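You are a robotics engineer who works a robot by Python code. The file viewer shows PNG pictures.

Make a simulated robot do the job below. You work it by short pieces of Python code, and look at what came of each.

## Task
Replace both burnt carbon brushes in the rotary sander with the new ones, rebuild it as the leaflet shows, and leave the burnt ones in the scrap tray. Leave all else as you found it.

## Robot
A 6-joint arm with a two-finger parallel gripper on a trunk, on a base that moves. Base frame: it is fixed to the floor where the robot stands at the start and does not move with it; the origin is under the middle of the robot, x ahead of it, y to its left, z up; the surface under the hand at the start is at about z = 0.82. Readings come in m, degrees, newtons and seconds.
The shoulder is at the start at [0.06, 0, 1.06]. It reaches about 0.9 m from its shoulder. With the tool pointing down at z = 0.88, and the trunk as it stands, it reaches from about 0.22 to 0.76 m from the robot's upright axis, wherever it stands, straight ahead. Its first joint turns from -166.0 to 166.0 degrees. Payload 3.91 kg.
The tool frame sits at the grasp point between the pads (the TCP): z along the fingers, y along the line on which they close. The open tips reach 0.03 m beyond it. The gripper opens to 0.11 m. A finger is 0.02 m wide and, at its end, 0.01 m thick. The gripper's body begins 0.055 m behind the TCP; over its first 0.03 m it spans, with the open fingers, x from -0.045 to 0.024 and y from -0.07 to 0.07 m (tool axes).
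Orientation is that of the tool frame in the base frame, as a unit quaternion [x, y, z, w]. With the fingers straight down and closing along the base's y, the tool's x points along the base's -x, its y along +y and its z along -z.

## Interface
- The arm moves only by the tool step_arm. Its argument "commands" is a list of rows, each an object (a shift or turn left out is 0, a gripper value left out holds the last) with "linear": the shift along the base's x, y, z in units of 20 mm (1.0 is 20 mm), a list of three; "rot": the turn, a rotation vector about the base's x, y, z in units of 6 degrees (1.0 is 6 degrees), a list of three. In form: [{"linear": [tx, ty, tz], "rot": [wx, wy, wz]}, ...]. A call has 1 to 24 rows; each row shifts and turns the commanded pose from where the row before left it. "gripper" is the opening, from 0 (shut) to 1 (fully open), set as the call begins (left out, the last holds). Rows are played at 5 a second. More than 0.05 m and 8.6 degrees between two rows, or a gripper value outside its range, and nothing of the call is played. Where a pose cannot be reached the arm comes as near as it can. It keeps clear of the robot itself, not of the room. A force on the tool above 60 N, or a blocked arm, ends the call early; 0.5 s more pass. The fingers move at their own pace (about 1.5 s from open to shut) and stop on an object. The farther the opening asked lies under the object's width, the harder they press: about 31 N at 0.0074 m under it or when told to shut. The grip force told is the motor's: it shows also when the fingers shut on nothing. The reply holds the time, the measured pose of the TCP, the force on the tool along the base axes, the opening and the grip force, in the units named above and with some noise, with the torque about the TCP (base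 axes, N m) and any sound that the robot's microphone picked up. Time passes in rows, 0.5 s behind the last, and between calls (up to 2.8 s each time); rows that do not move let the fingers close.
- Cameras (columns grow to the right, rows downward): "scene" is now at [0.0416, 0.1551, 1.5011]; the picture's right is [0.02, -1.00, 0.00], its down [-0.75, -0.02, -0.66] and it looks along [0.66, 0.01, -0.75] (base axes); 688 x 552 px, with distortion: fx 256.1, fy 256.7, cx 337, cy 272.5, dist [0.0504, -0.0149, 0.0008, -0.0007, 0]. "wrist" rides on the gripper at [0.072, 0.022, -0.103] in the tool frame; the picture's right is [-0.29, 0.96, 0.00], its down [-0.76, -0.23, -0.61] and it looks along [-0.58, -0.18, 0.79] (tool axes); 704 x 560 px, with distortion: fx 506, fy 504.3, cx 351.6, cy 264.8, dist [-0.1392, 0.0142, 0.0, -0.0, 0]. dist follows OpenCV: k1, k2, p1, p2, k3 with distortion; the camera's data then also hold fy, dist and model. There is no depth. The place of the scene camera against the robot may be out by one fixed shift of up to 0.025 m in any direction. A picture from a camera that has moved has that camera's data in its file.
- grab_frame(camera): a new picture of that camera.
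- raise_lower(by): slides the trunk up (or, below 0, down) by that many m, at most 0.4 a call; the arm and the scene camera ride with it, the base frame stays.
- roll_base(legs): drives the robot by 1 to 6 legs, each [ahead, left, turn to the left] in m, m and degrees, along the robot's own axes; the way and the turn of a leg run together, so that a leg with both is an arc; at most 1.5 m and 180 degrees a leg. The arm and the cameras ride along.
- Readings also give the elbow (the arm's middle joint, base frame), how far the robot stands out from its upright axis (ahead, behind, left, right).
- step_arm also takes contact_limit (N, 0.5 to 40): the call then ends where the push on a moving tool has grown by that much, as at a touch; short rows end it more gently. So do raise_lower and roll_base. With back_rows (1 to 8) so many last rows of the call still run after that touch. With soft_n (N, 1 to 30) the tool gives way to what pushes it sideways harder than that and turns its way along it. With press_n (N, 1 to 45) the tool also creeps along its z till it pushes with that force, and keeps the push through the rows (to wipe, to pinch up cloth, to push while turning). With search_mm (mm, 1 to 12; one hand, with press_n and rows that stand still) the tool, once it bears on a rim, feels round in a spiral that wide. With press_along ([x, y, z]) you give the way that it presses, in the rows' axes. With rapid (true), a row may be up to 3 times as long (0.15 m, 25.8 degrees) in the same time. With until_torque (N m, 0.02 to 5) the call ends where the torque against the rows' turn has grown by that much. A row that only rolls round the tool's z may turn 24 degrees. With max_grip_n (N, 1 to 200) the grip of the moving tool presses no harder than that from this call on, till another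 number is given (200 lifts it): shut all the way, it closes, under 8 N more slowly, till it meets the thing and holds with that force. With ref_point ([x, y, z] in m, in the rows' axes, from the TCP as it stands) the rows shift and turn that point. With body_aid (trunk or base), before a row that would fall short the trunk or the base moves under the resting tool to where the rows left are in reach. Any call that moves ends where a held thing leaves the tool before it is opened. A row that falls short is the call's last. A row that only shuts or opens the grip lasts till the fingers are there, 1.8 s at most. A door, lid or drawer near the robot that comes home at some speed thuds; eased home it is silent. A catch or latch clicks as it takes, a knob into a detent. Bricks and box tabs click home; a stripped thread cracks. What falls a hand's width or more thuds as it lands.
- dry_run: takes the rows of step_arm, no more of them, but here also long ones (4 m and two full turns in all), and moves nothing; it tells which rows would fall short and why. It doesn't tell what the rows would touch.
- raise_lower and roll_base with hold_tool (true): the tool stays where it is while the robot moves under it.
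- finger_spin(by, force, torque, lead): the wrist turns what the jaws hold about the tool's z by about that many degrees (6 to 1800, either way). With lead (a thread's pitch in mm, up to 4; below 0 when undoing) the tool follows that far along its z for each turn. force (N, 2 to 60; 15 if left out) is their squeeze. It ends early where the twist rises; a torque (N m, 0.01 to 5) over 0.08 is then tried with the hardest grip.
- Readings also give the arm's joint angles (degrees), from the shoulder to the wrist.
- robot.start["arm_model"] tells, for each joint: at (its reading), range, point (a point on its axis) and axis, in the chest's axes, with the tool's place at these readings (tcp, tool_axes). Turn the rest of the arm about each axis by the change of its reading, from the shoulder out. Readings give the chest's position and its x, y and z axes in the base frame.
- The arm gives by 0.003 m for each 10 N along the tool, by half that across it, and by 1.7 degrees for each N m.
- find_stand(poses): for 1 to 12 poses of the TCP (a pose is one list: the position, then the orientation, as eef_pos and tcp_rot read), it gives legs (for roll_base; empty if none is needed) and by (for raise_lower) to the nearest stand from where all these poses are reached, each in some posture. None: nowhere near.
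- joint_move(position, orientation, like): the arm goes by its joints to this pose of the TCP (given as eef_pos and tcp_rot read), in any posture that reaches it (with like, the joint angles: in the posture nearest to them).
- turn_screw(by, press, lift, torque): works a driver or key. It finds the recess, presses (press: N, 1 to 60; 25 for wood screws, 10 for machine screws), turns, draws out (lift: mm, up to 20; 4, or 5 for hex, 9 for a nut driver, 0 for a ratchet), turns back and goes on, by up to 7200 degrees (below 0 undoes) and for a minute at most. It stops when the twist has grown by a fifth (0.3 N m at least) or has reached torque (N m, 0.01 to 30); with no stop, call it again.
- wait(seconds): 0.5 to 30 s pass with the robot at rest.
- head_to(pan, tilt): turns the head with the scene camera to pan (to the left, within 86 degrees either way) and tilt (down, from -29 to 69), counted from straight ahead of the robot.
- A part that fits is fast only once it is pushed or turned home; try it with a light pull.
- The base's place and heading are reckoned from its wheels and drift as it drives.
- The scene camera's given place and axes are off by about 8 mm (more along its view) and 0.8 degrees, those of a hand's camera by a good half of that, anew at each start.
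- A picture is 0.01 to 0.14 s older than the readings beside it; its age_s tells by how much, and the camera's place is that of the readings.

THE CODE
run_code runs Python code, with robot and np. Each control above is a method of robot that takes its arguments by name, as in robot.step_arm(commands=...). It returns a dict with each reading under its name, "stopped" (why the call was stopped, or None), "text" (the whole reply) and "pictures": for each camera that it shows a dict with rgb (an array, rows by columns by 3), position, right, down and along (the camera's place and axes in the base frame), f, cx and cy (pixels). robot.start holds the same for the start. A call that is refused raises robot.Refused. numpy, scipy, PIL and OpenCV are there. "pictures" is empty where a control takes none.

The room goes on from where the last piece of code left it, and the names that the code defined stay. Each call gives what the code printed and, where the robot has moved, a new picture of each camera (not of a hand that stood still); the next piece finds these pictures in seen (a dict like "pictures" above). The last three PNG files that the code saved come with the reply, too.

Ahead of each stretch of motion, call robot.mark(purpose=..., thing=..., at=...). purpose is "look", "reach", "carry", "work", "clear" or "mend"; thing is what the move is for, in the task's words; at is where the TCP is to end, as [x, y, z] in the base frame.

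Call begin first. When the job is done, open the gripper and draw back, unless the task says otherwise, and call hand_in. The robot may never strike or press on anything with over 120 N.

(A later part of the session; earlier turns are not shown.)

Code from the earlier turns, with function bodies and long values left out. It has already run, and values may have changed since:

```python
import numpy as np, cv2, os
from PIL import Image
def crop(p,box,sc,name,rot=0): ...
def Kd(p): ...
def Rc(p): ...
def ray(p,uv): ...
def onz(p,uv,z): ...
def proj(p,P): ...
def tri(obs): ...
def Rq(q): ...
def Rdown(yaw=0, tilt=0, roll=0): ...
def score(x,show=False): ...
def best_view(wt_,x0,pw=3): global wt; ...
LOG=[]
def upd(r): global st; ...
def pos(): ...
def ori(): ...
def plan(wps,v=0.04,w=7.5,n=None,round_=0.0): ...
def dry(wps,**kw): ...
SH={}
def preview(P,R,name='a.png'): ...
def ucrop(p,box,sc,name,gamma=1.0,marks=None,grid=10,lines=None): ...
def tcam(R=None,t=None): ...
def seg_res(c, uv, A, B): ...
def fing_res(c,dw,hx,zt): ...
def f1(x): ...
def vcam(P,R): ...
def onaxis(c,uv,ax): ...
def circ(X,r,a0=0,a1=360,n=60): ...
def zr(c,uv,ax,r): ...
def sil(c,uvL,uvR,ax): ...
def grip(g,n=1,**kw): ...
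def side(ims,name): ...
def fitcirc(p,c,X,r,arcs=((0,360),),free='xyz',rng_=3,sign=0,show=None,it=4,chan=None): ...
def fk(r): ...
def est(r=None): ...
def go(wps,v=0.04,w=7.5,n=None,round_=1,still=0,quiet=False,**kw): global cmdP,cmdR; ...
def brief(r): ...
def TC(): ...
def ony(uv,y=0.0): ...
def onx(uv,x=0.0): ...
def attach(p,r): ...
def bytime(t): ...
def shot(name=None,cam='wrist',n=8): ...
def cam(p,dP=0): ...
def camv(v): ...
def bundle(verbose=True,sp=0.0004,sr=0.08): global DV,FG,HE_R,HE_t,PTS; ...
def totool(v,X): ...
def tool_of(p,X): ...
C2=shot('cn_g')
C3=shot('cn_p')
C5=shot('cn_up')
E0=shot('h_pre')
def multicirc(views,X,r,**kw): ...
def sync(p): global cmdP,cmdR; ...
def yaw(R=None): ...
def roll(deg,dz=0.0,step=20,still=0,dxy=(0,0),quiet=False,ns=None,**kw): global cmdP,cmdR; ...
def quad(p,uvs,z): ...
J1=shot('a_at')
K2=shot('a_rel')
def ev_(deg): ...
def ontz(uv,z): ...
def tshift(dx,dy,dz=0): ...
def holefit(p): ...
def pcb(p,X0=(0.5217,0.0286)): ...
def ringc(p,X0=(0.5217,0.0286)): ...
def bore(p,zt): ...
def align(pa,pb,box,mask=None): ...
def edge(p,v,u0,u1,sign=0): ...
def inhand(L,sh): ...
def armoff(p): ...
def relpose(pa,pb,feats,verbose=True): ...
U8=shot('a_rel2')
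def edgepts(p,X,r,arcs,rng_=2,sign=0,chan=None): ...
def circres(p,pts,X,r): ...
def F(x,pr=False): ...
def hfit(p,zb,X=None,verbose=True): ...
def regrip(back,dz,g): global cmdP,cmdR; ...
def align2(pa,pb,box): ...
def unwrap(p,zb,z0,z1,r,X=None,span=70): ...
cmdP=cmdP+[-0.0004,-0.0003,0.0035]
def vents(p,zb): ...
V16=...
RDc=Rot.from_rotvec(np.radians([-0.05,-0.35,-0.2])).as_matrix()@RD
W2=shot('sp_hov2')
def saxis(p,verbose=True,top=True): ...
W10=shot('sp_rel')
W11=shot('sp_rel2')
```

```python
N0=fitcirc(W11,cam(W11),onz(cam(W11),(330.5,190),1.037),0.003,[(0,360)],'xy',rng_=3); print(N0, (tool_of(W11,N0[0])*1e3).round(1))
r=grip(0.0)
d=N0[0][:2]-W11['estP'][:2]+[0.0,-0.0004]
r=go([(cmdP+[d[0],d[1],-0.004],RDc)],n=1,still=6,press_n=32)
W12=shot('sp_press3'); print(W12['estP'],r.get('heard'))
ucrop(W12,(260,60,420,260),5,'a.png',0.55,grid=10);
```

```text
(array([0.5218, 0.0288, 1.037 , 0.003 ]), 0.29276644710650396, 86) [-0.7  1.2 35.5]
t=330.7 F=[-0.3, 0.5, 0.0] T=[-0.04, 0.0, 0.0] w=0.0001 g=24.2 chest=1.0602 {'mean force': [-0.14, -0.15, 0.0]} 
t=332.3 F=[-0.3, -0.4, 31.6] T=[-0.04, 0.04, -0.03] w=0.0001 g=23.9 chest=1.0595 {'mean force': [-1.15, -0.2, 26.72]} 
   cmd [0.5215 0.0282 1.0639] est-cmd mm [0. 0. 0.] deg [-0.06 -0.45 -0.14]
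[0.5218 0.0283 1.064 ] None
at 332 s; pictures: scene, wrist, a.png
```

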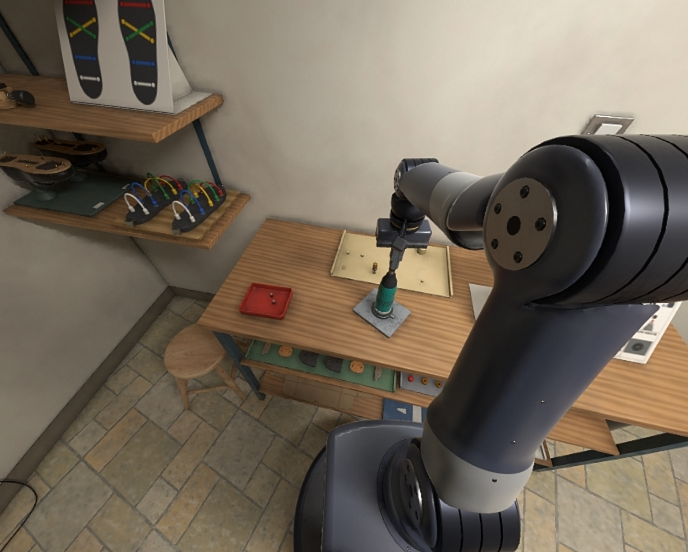

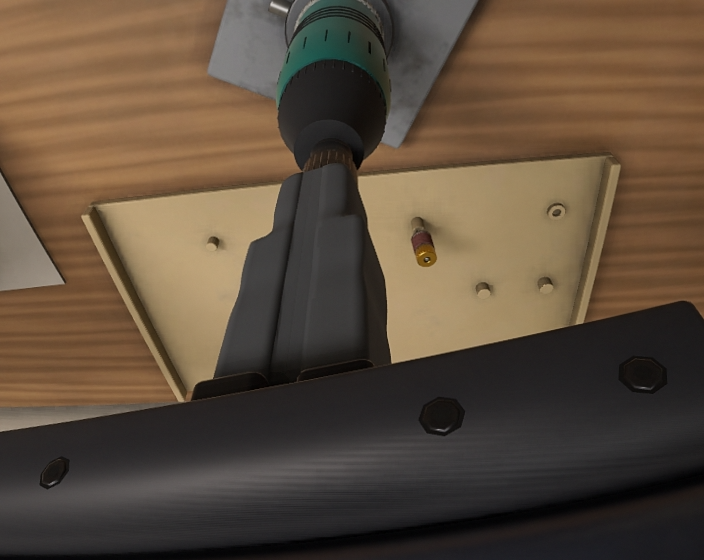

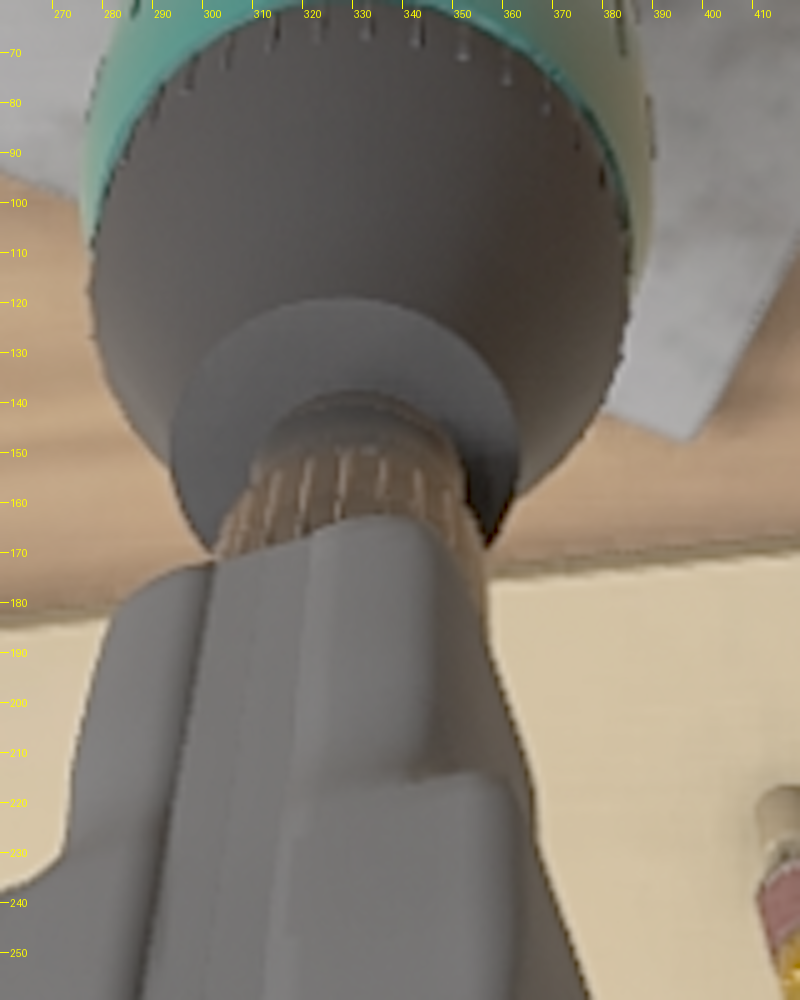

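```python
cmdP=np.array([cmdP[0],cmdP[1],est()[2]-0.0105])
r=go([((0.5215,0.0282,1.069),RDc)],n=2,quiet=True)
r=grip(0.21)
W13=shot('sp_rel3'); print(W13['estP'],cmdP)
side([ucrop(p,(280,90,390,240),5,None,0.55,grid=10) for p in [SH['cn_pre'],W11,W13]],'a.png')
for nm,box in dict(nut=(305,160,355,210),knurl=(312,135,355,160),conetop=(305,108,362,128),jun=(295,55,375,85)).items(): print(nm,align(SH['cn_pre'],W13,box),align(W11,W13,box))
```

```text
t=333.9 F=[0.3, -0.3, 0.4] T=[0.03, 0.01, 0.02] w=0.0228 g=0.0 chest=1.0595 {'mean force': [0.07, -0.18, 0.03]} 
[0.5213 0.0278 1.0656] [0.5215 0.0282 1.069 ]
nut (array([-5.42, 13.87]), np.float64(0.91)) (array([-2.49, 10.76]), np.float64(0.91))
knurl (array([-6.11, 12.27]), np.float64(0.75)) (array([-1.91,  7.5 ]), np.float64(0.83))
conetop (array([-2.48,  7.72]), np.float64(0.96)) (array([-1.46,  6.44]), np.float64(0.97))
jun (array([-2.58,  4.34]), np.float64(0.91)) (array([-1.58,  3.69]), np.float64(0.94))
at 334 s; pictures: scene, wrist, a.png
```

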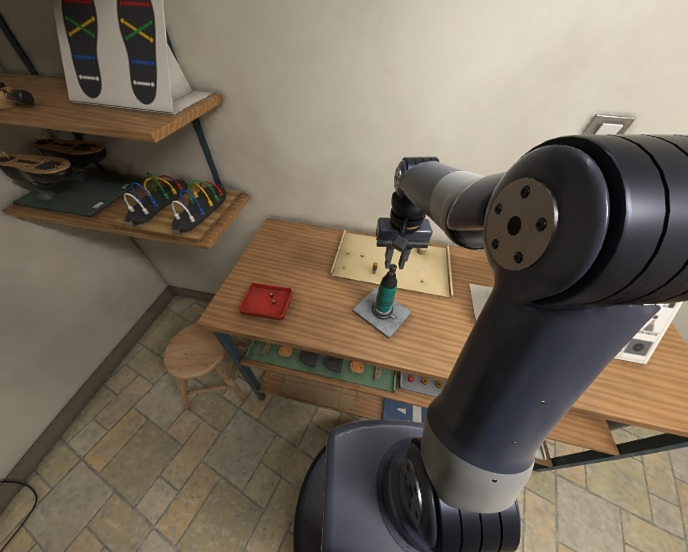

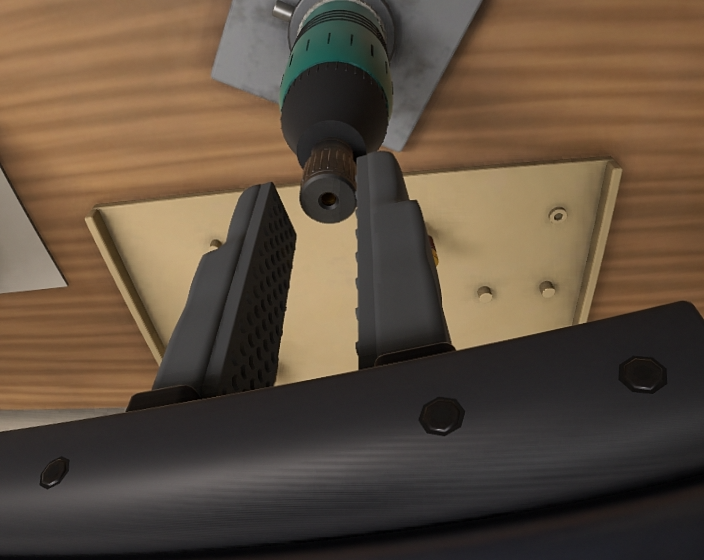

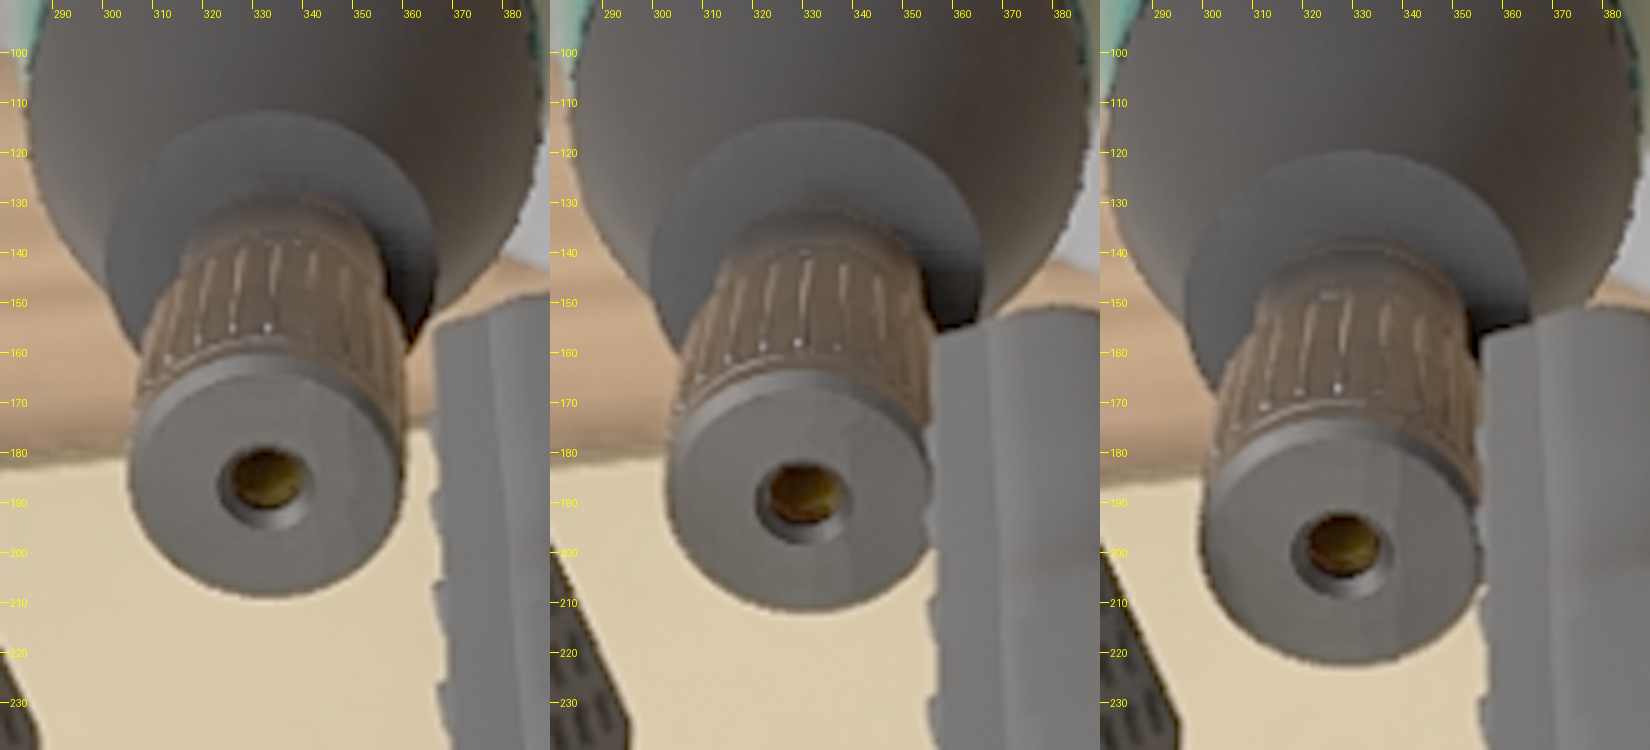

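```python
sync(W13); cmdR=RDc.copy()
r=go([((0.5212,0.0282,1.0465),RDc)],v=0.01,still=0)
r=grip(0.0)
W14=shot('sp_g3'); print(W14['estP'])
r=go([(cmdP+[0,0,0.0035],RDc)],n=2,still=4)
W15=shot('sp_pull3'); print(W15['estP'])
for nm,box in dict(hole=(308,222,338,258),conetop=(300,140,350,160),jun=(290,72,375,104)).items(): print(nm,align(C2,W14,box),align(W14,W15,box))
```

```text
t=334.8 F=[0.0, -0.2, -0.4] T=[0.02, -0.01, 0.02] w=0.0228 g=0.0 chest=1.0595  
   cmd [0.5212 0.0282 1.0465] est-cmd mm [0.5 0.2 0.7] deg [-0.18  0.24 -0.03]
t=335.3 F=[0.0, 0.0, 0.1] T=[-0.03, 0.0, 0.01] w=0.0161 g=31.3 chest=1.0595 {'mean force': [-0.07, -0.17, 0.31]} 
[0.5222 0.0286 1.0465]
t=336.6 F=[-0.2, -0.9, -0.3] T=[-0.02, -0.02, -0.03] w=0.0161 g=31.1 chest=1.0595 {'mean force': [-0.28, -0.07, -0.18]} 
   cmd [0.5212 0.0282 1.05  ] est-cmd mm [1.  0.3 0.8] deg [-0.18  0.35 -0.03]
[0.5223 0.0284 1.0507]
hole (array([-0.42, -1.19]), np.float64(0.98)) (array([-0.  ,  0.01]), np.float64(1.0))
conetop (array([ 2.45, -1.51]), np.float64(0.84)) (array([ 2.35, -4.59]), np.float64(0.75))
jun (array([-0.84, -3.3 ]), np.float64(0.96)) (array([ 0.83, -3.21]), np.float64(0.95))
at 337 s; pictures: scene, wrist
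```

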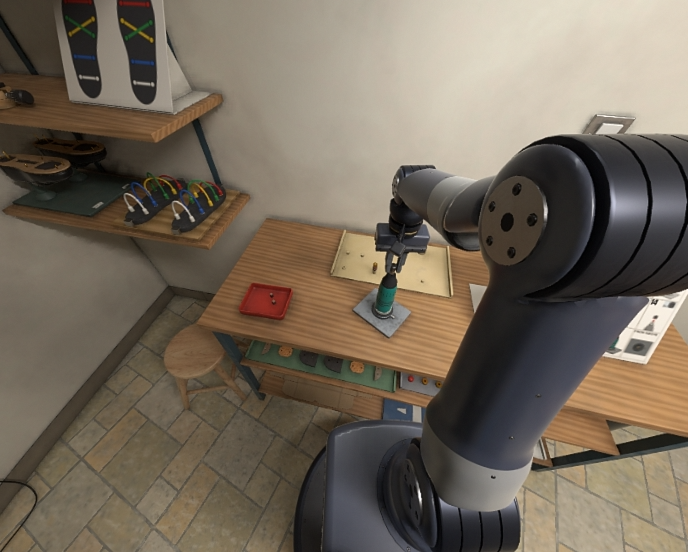

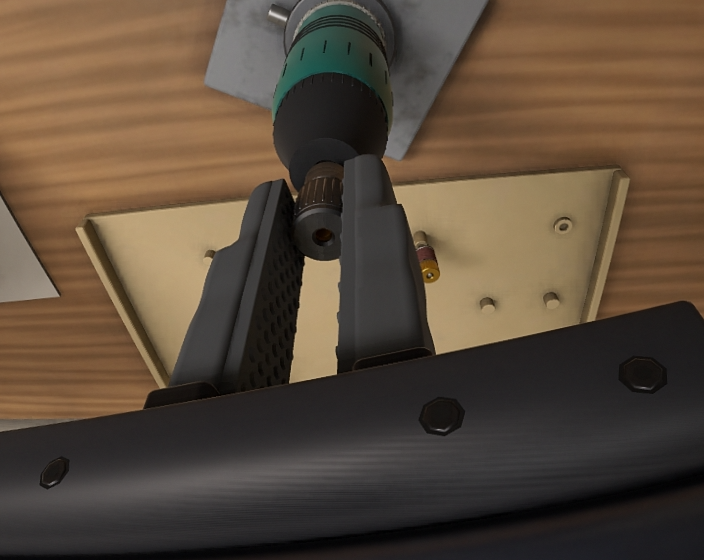

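```python
import linecache
ks=[k for k in linecache.cache if k.startswith('<')]
print(len(ks),ks[:5])
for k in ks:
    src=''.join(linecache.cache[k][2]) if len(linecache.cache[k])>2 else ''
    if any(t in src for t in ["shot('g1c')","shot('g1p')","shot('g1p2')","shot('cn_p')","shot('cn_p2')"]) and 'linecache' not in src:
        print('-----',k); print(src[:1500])
```

```text
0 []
at 337 s; pictures: none, as the robot has not moved
```

```python
print(go.__code__.co_filename, hfit.__code__.co_filename)
ks=[k for k in linecache.cache if not k.startswith('/')]
print(len(ks),ks[:5])
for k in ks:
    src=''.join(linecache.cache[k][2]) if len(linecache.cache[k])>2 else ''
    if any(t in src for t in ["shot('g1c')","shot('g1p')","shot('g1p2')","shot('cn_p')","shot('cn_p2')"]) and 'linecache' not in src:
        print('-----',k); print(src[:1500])
side([ucrop(SH[k],(285,100,375,280),7,None,0.55,grid=10) for k in ['g1c','g1p','g1p2']],'a.png')
```

```text
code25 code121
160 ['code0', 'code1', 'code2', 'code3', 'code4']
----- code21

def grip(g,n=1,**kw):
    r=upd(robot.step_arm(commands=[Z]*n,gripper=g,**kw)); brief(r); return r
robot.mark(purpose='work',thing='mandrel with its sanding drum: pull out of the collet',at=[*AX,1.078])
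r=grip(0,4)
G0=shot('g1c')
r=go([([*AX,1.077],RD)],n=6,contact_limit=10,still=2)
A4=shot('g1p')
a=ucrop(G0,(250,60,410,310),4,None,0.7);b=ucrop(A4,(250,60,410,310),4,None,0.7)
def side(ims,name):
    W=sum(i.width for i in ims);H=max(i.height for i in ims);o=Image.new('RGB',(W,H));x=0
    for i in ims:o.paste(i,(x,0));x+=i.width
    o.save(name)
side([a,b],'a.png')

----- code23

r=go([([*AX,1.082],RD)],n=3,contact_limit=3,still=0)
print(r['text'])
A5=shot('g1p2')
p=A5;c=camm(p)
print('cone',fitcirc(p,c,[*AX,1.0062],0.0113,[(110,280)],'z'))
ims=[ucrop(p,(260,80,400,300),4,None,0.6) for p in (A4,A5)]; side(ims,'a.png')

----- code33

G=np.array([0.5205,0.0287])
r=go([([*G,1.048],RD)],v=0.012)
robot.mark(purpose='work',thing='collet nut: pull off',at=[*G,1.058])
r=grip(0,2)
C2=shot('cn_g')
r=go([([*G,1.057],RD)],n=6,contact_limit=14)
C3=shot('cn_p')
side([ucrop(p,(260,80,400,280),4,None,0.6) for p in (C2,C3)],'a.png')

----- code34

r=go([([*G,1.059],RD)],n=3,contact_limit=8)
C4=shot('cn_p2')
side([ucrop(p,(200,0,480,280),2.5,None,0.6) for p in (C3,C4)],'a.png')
at 337 s; pictures: a.png
```

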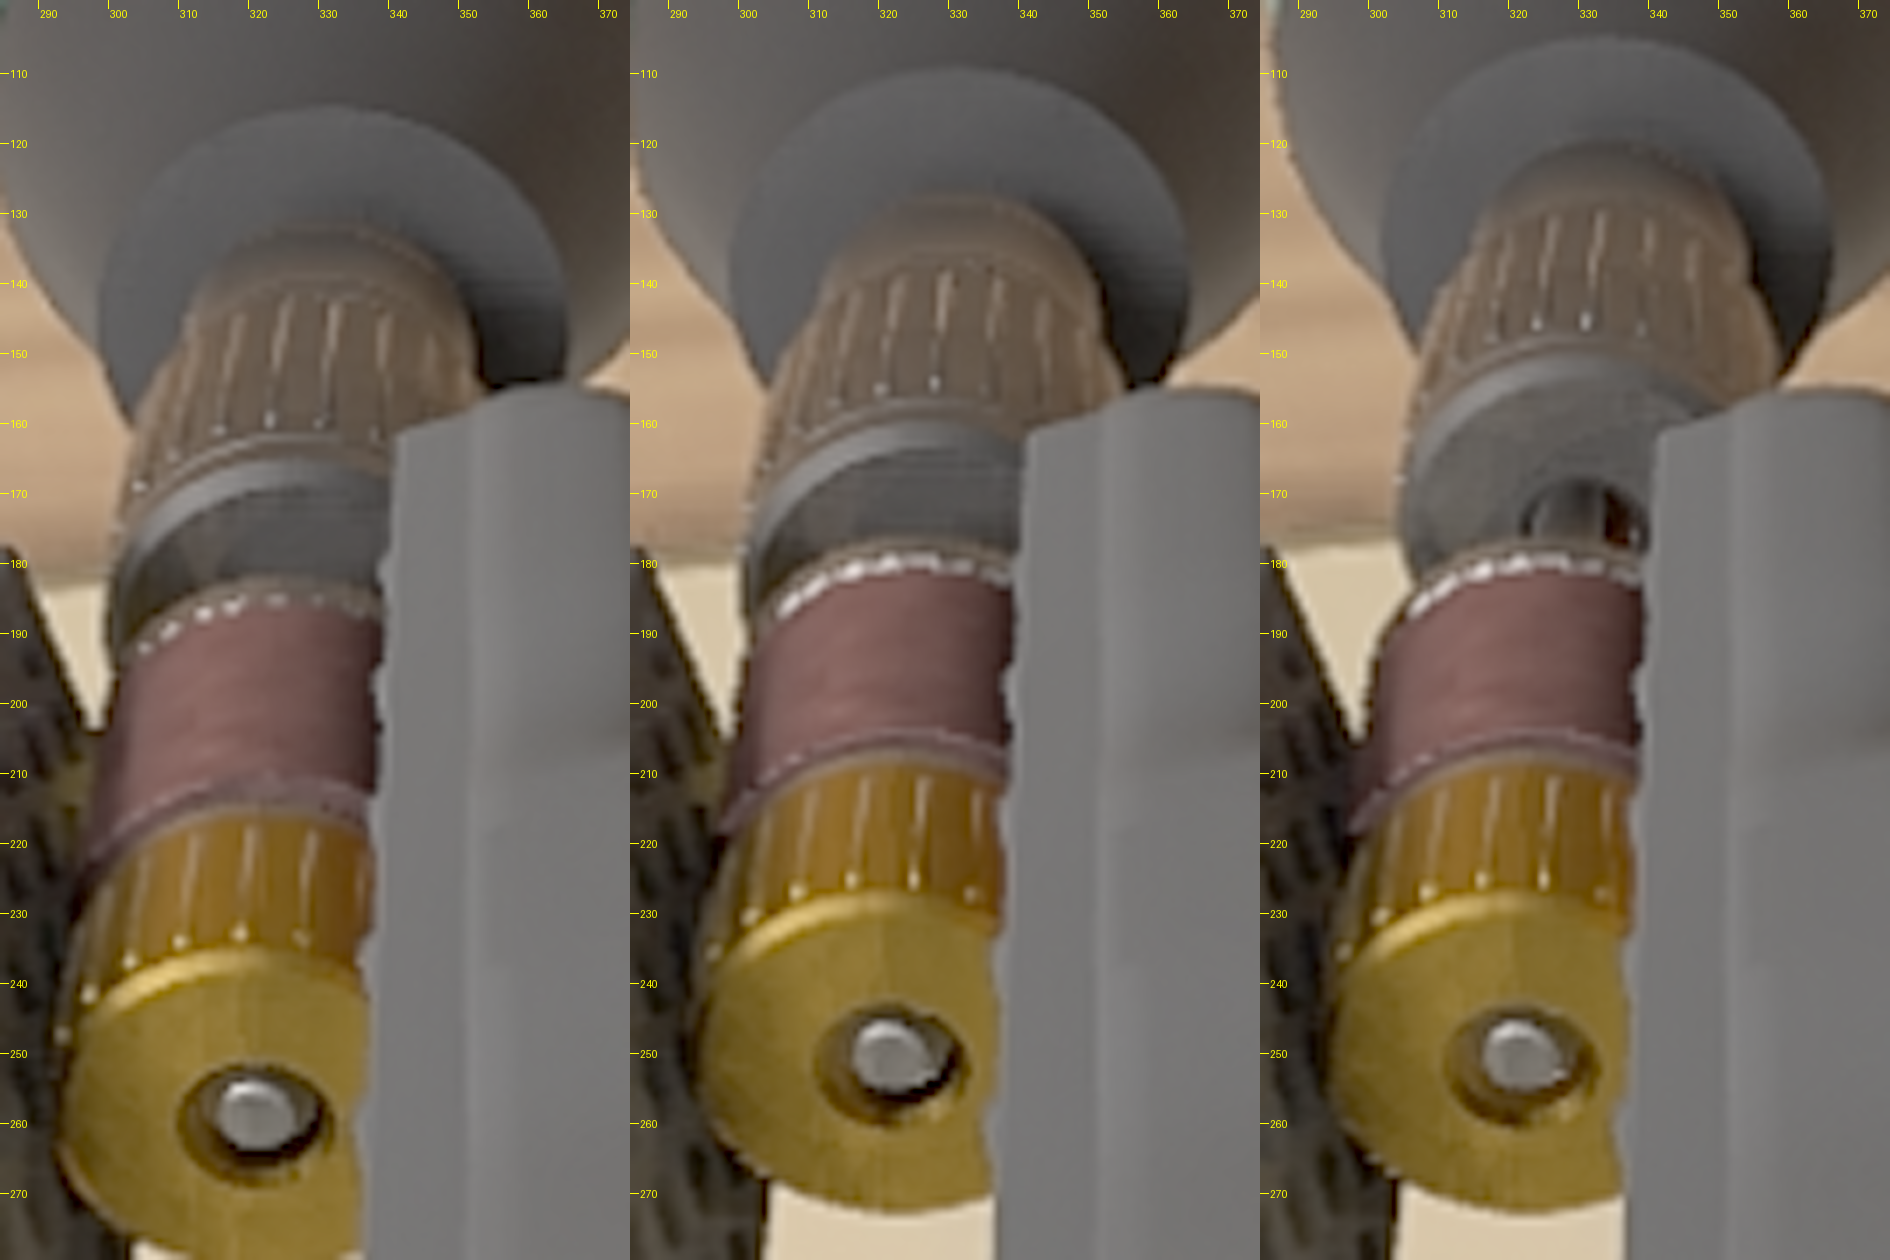

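```python
print([(r_['time'],r_['heard']) for r_ in LOG if 'heard' in r_])
r=go([(cmdP+[0,0,0.003],RDc)],n=3,still=3)
W16=shot('sp_pull4'); print(W16['estP'])
side([ucrop(p,(280,110,380,270),6,None,0.5,grid=10) for p in [C3,W15,W16]],'a.png')
```

```text
[(17.3, 'pop'), (34.8, 'pop')]
t=337.9 F=[-0.6, -0.6, -1.2] T=[0.0, -0.01, -0.02] w=0.0161 g=30.9 chest=1.0595 {'mean force': [-0.08, 0.19, -0.55]} 
   cmd [0.5212 0.0282 1.053 ] est-cmd mm [0.7 0.7 0. ] deg [-0.18  0.35 -0.03]
[0.5216 0.0287 1.0529]
at 338 s; pictures: scene, wrist, a.png
```

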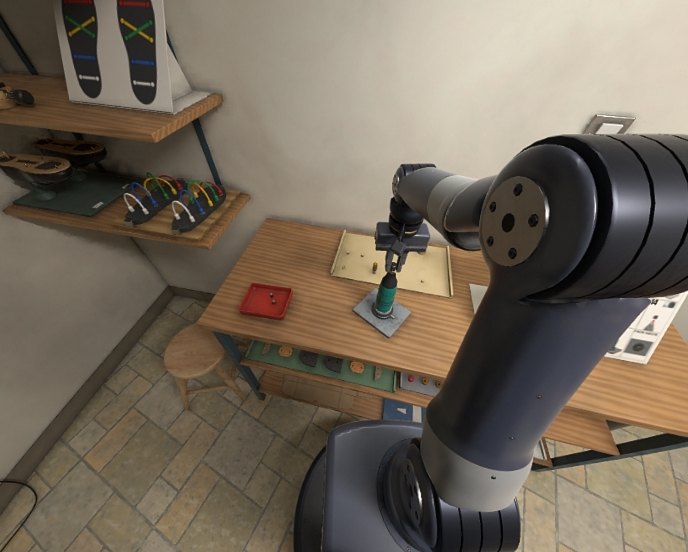

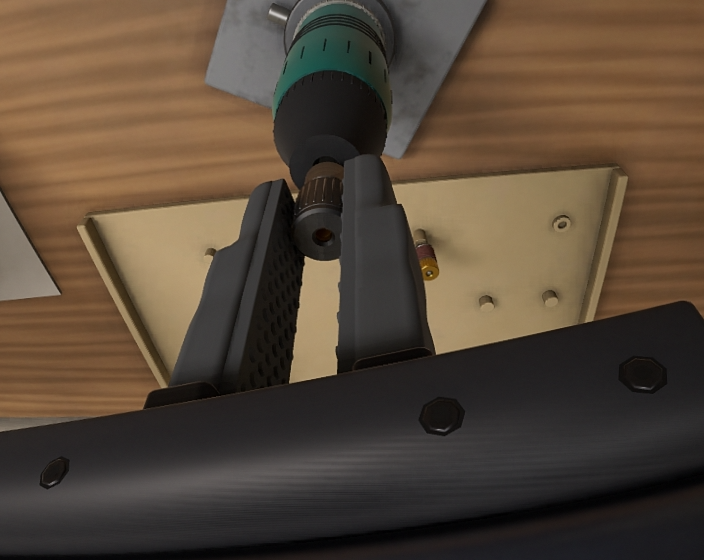

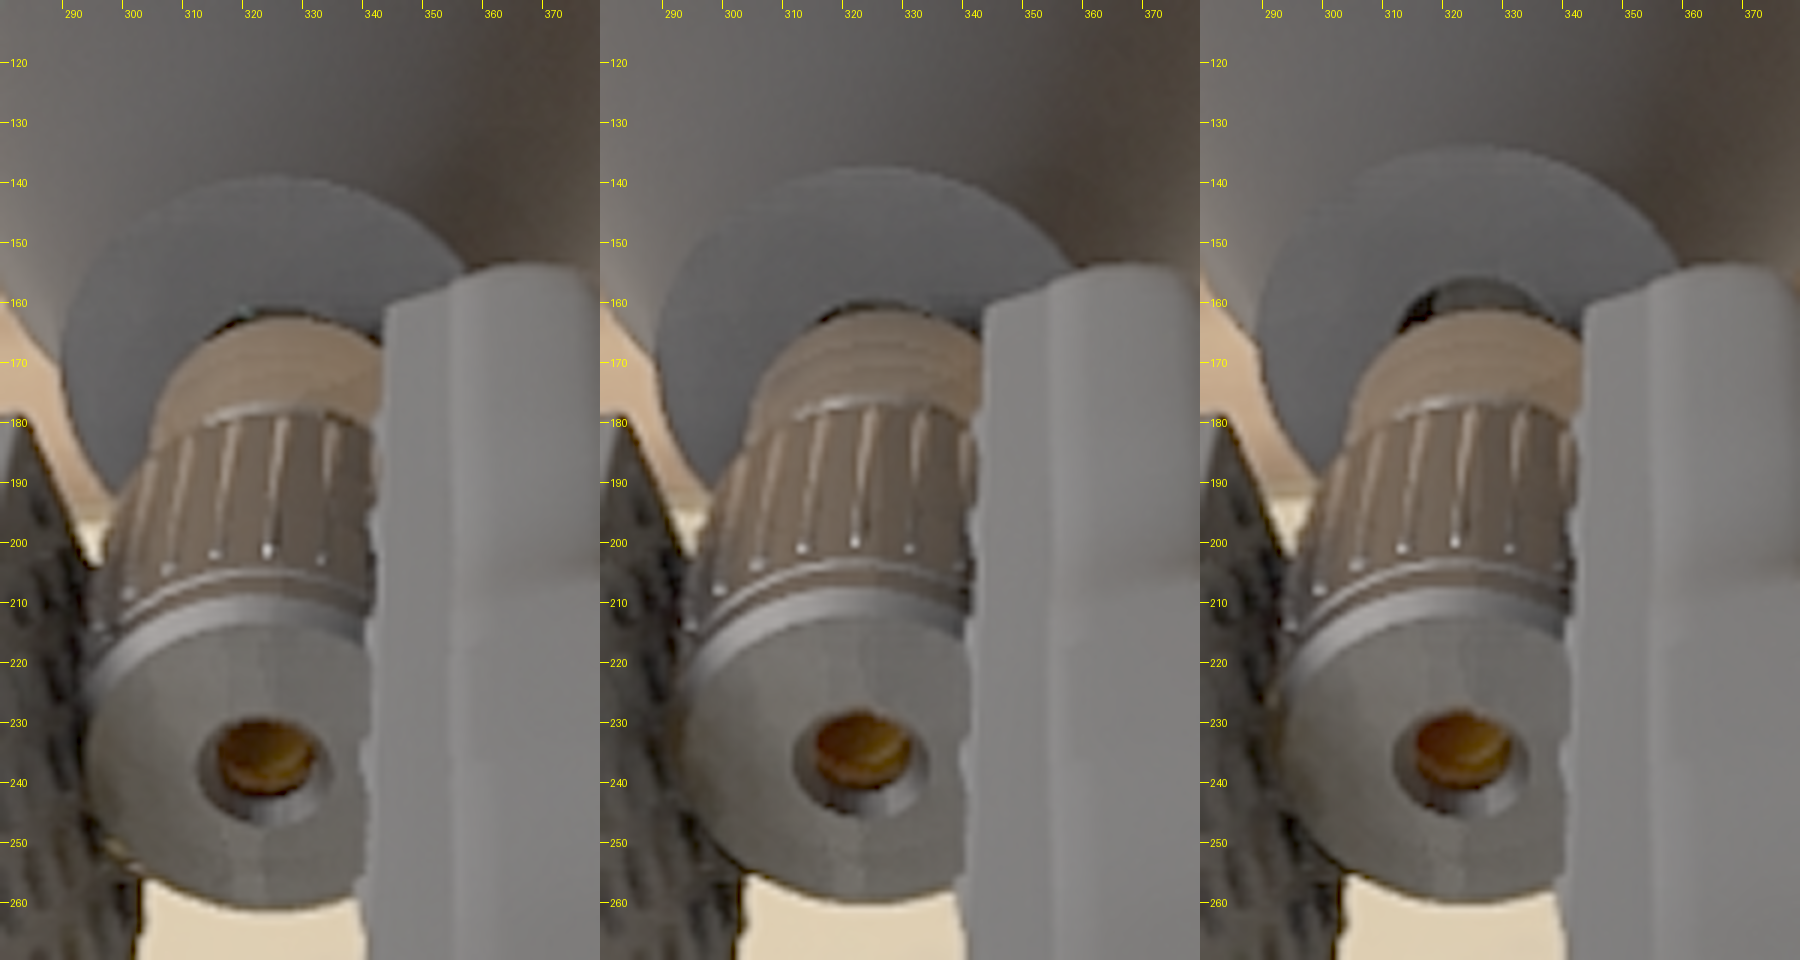

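```python
FEp=[(96,207,0.835,11),(72,281,0.825,10),(555,211,0.832,12),(484,288,0.835,11),(545,283,0.836,11),(611,160,0.836,12),(140,320,0.838,12),(590,260,0.838,12)]
p0=SH['cn_pre']
Image.fromarray(p0['rgb']).save('b.png')
def nutfit(q,verbose=True):
    c=cam(q); out={}
    X=np.array([0.5205,0.028,1.0365])
    for rr in (8,4):
        f=fitcirc(q,c,X,0.003,[(0,360)],'xy',rng_=rr); X=f[0][:3]
    return X
for nm,p in [('cn_pre',p0),('W11',W11),('W13',W13)]:
    q=dict(p)
    if p is not p0:
        q['estP'],q['estR']=relpose(p0,p,FEp,verbose=False)
    c=cam(q); uv={'cn_pre':(332.8,187),'W11':(330.3,190),'W13':(328,200.5)}[nm]
    X=onz(c,uv,1.0365)
    a=fitcirc(q,c,X,0.0078,[(215,400)],'xyr',rng_=3,sign=1)
    X2=a[0]
    b=fitcirc(q,c,X,0.0070,[(130,230)],'xy',rng_=2)
    h=fitcirc(q,c,X,0.0028,[(0,360)],'xyr',rng_=2,sign=1)
    t=fitcirc(q,c,onz(c,(uv[0]+1,uv[1]-45),1.0057),0.0117,[(85,240)],'xyr',rng_=4)
    j=fitcirc(q,c,np.r_[t[0][:2],0.9688],0.0203,[(85,245)],'xy',chan=[-1,1,0],rng_=7)
    print(nm,q['estP'].round(4)); 
    for n_,f in [('outer far',a),('near',b),('hole',h),('conetop',t),('jun',j)]: print('   ',n_,(f[0]*1e3).round(2),round(f[1],2),f[2])
```

```text
cn_pre [0.5194 0.0269 1.0735]
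    outer far [ 519.64   28.84 1036.5     8.3 ] 0.09 43
    near [ 519.45   28.7  1036.5     7.  ] 0.19 24
    hole [ 520.15   28.67 1036.5     2.91] 0.11 71
    conetop [ 519.86   27.95 1005.7    11.61] 0.1 36
    jun [519.97  27.72 968.8   20.3 ] 0.1 40
corr [-0.55 -0.56 -0.5  -0.05 -0.01  0.03] sd [0.32 0.43 0.25 0.06 0.07 0.04] rms 0.09206191593402639
W11 [0.5205 0.0271 1.072 ]
    outer far [ 520.7    28.38 1036.5     8.32] 0.09 44
    near [ 520.6    28.23 1036.5     7.  ] 0.19 24
    hole [ 521.26   28.19 1036.5     2.91] 0.11 77
    conetop [ 520.83   27.95 1005.7    11.62] 0.08 37
    jun [520.98  27.72 968.8   20.3 ] 0.1 40
corr [-0.07 -0.35 -0.44 -0.04  0.04 -0.01] sd [0.31 0.41 0.25 0.05 0.07 0.04] rms 0.08294828880972482
W13 [0.5212 0.0275 1.0652]
    outer far [ 520.74   28.58 1036.5     8.32] 0.1 44
    near [ 520.73   28.39 1036.5     7.  ] 0.19 24
    hole [ 521.37   28.35 1036.5     2.92] 0.11 74
    conetop [ 520.96   28.02 1005.7    11.64] 0.09 37
    jun [521.06  27.81 968.8   20.3 ] 0.1 40
at 338 s; pictures: b.png
```

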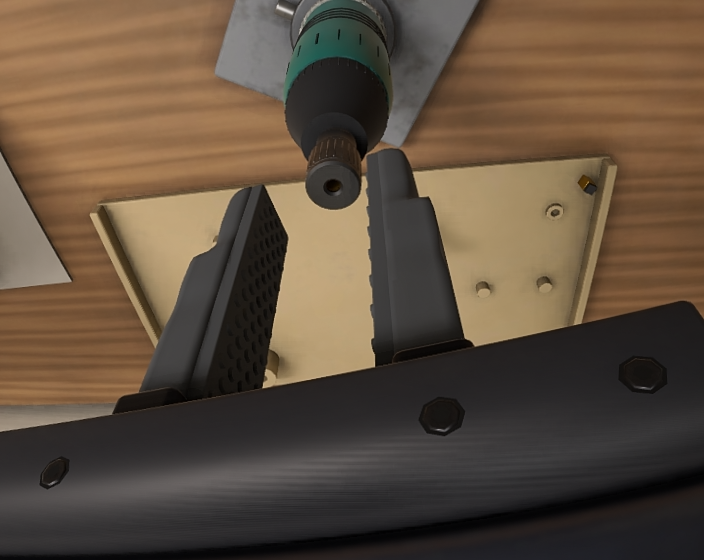

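```python
def enh(p,box,sc,lo=None,hi=None):
    x0,y0,x1,y1=box; a=p['f32'][y0:y1,x0:x1] if 'f32' in p else p['rgb'][y0:y1,x0:x1].astype(np.float32)
    lo=np.percentile(a,1) if lo is None else lo; hi=np.percentile(a,99) if hi is None else hi
    a=cv2.resize(a,None,fx=sc,fy=sc,interpolation=cv2.INTER_CUBIC); return Image.fromarray((255*np.clip((a-lo)/(hi-lo),0,1)).astype(np.uint8))
side([enh(J1,(295,250,350,345),9,20,110),enh(U8,(295,250,350,345),9,20,110),enh(K2,(295,250,350,345),9,40,130)],'a.png')
side([enh(V16,(298,150,345,205),12,10,200),enh(E0,(290,165,350,235),9,10,200),enh(W2,(312,120,352,165),14,10,200)],'b.png')
im=enh(SH['leafA'],(170,40,560,260),4).rotate(180); im.save('c.png')
```

```text
at 338 s; pictures: a.png, b.png, c.png
```

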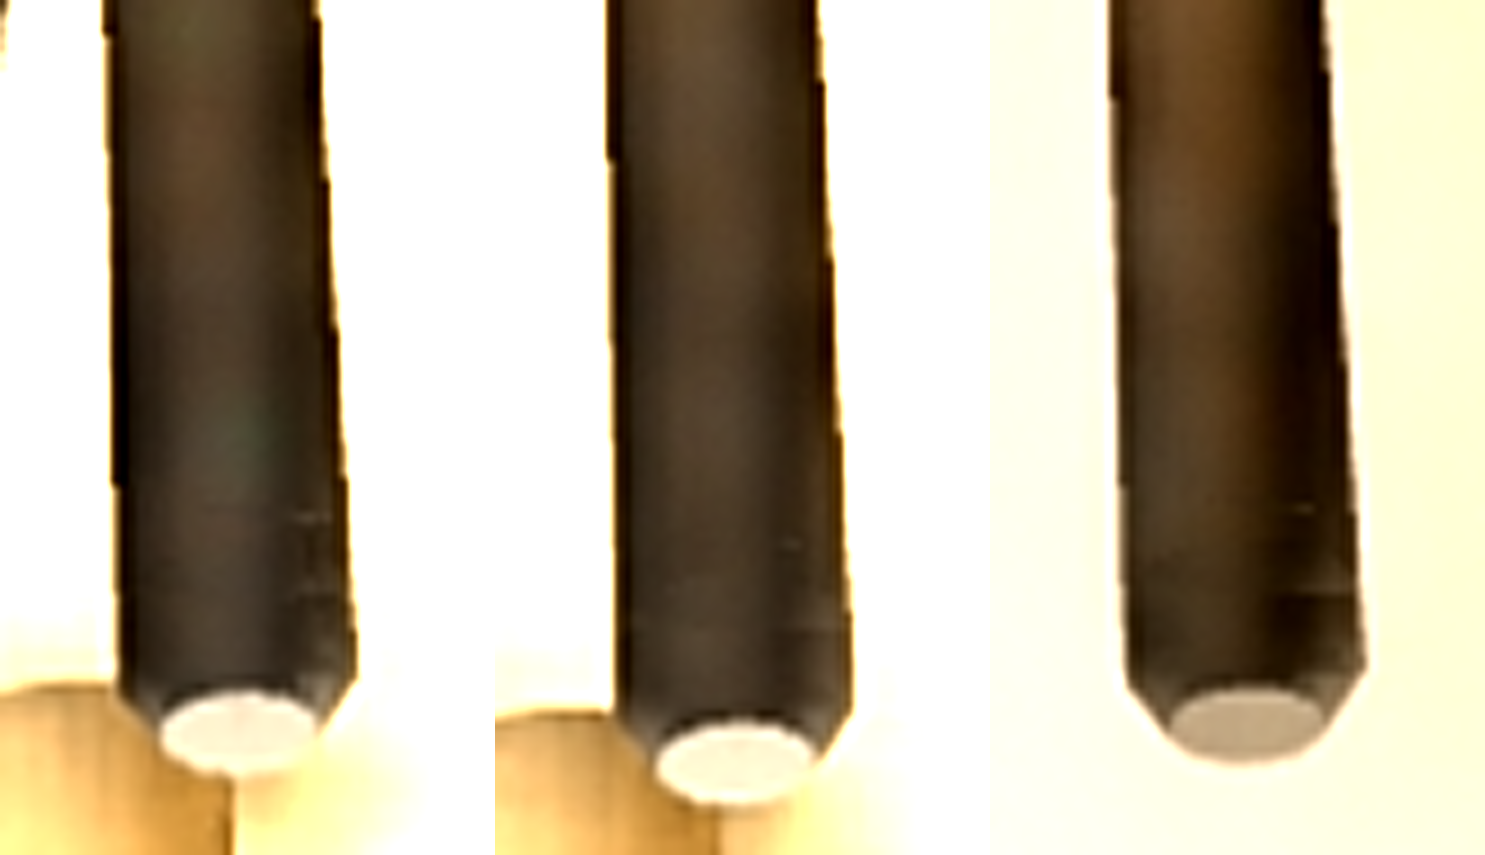

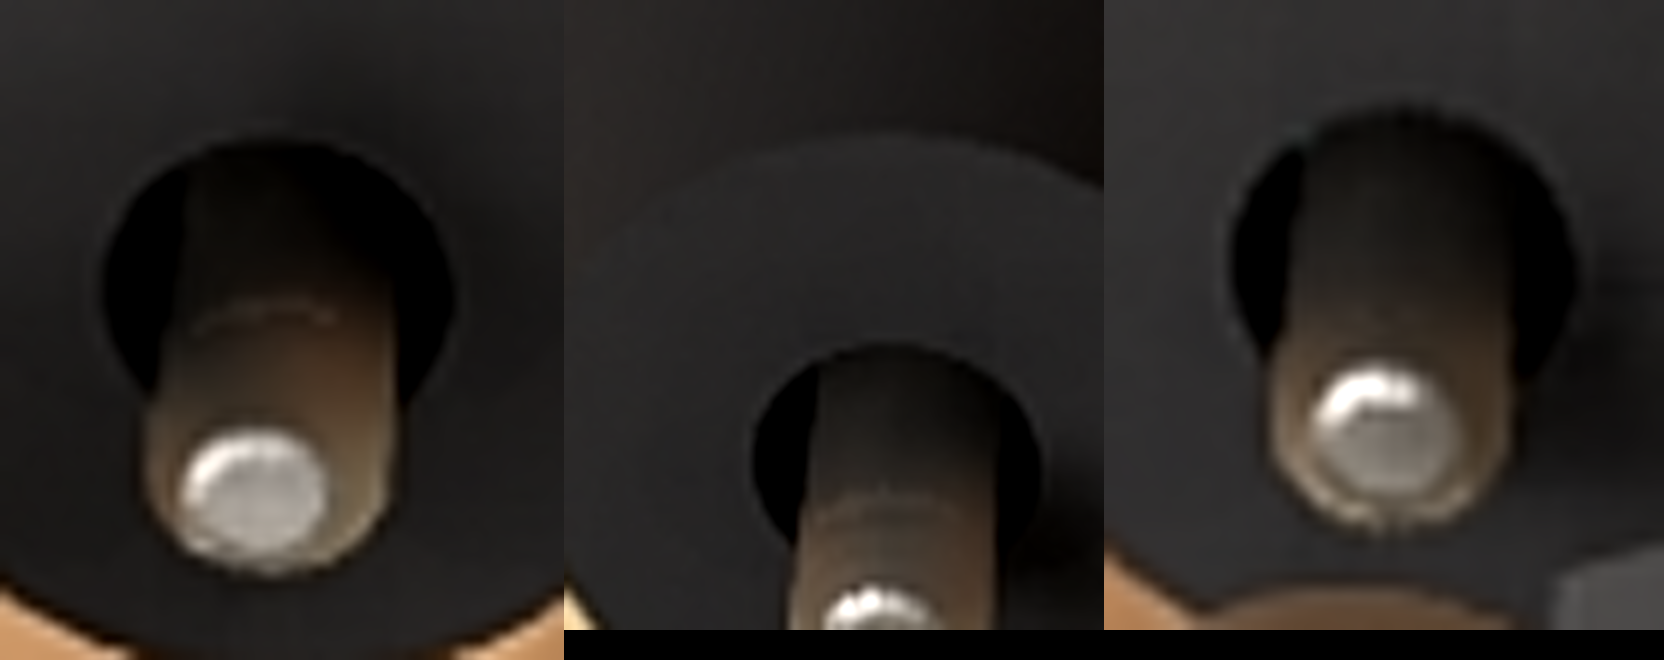

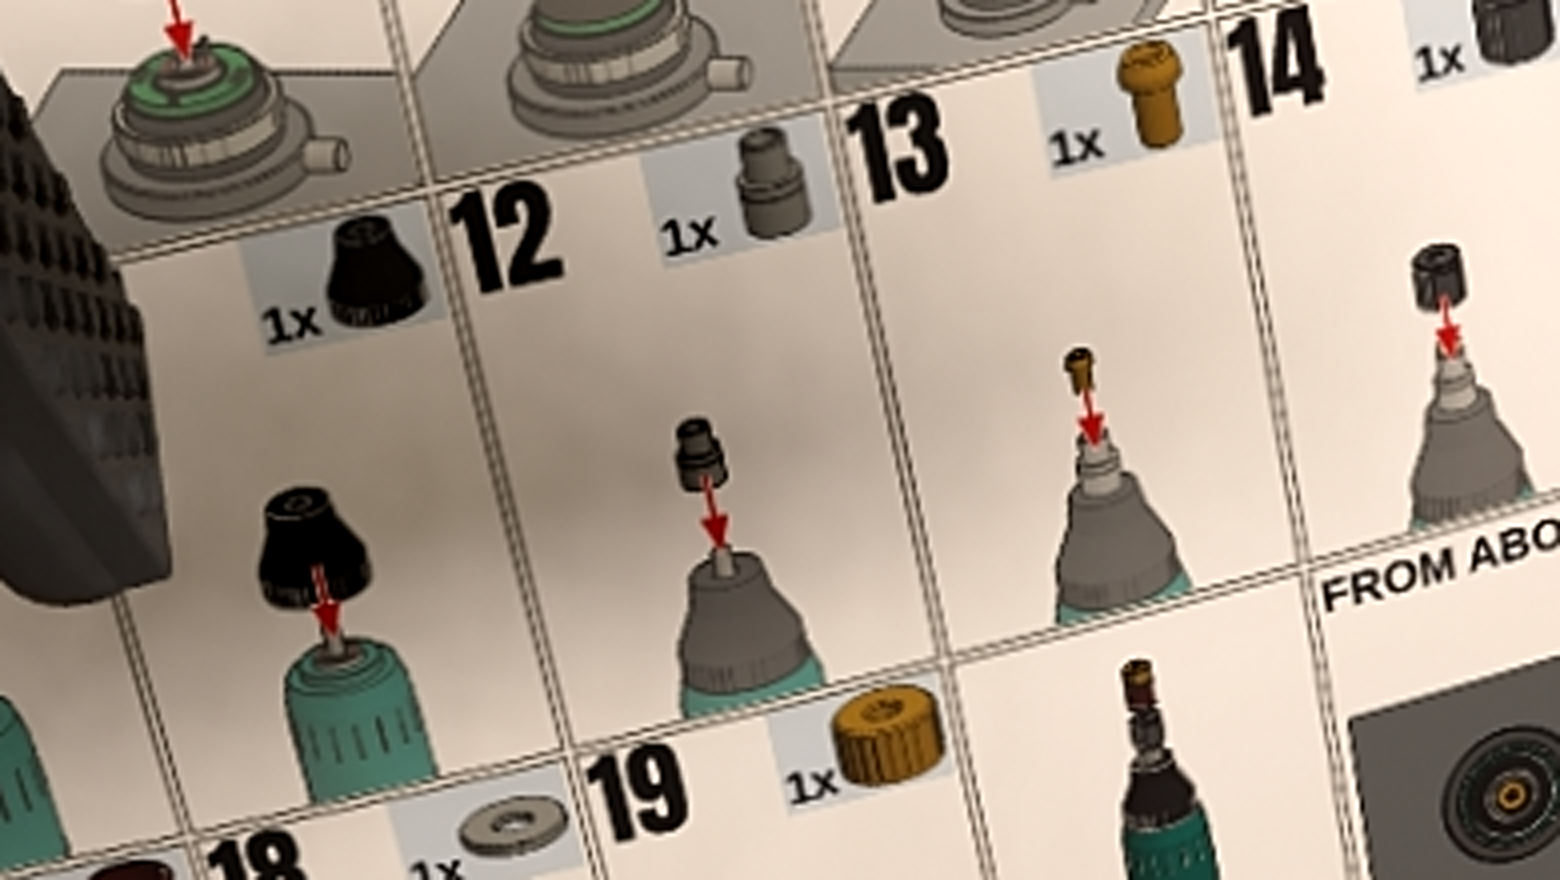

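```python
def hz(p,verbose=True):
    c=cam(p); yw=yaw(p['estR']); out={}
    j=fitcirc(p,c,(0.521,0.0284,0.9688),0.0203,[(85+yw,245+yw)],'xy',chan=[-1,1,0],rng_=7)[0]
    return j
side([enh(p,(262,0,410,70),6) for p in [C2,W14]],'a.png')
side([enh(p,(262,0,410,70),6) for p in [E0,V16]],'b.png')
# shaft height from two yaws, against the cone's hole
for nm,p,uv in [('V16',V16,(318.9,190.7)),('W2',W2,(331.4,150.6)),('C5',C5,(327.4,148.8)),('E0',E0,None)]:
    c=cam(p); yw=yaw(p['estR']); j=hz(p)
    t=fitcirc(p,c,np.r_[j[:2],1.0057],0.0116,[(85+yw,275+yw)],'xyr',rng_=3)[0]
    t=fitcirc(p,c,t[:3],t[3],[(0,360)] if nm in('V16','E0') else [(60,300)],'xyr',rng_=2)[0]
    if uv is None:
        uv=np.ravel(proj(c,np.r_[t[:2],1.0153]))
    s=fitcirc(p,c,onz(c,uv,1.0153),0.0019,[(0,360)],'xyr',rng_=2,sign=-1)[0]
    o,v=ray(c,np.ravel(proj(c,s[:3])))
    print(nm,'jun',(j[:2]*1e3).round(2),'top',(t*1e3).round(2),'shaft-top',((s[:2]-t[:2])*1e3).round(2),'r',round(s[3]*1e3,2),'per mm z',(v/v[2]).round(2))
```

```text
V16 jun [522.27  29.54] top [ 522.13   29.98 1005.7    11.55] shaft-top [ 0.29 -0.56] r 1.9 per mm z [-0.21  0.54  1.  ]
W2 jun [522.07  28.22] top [ 521.99   28.44 1005.7    11.62] shaft-top [ 0.64 -0.48] r 2.13 per mm z [-0.44  0.19  1.  ]
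C5 jun [519.82  28.11] top [ 519.75   28.34 1005.7    11.64] shaft-top [ 0.48 -0.15] r 2.19 per mm z [-0.43  0.19  1.  ]
E0 jun [521.01  27.65] top [ 521.     27.8  1005.7    11.69] shaft-top [ 0.4  -0.13] r 2.09 per mm z [-0.65  0.27  1.  ]
at 338 s; pictures: a.png, b.png
```

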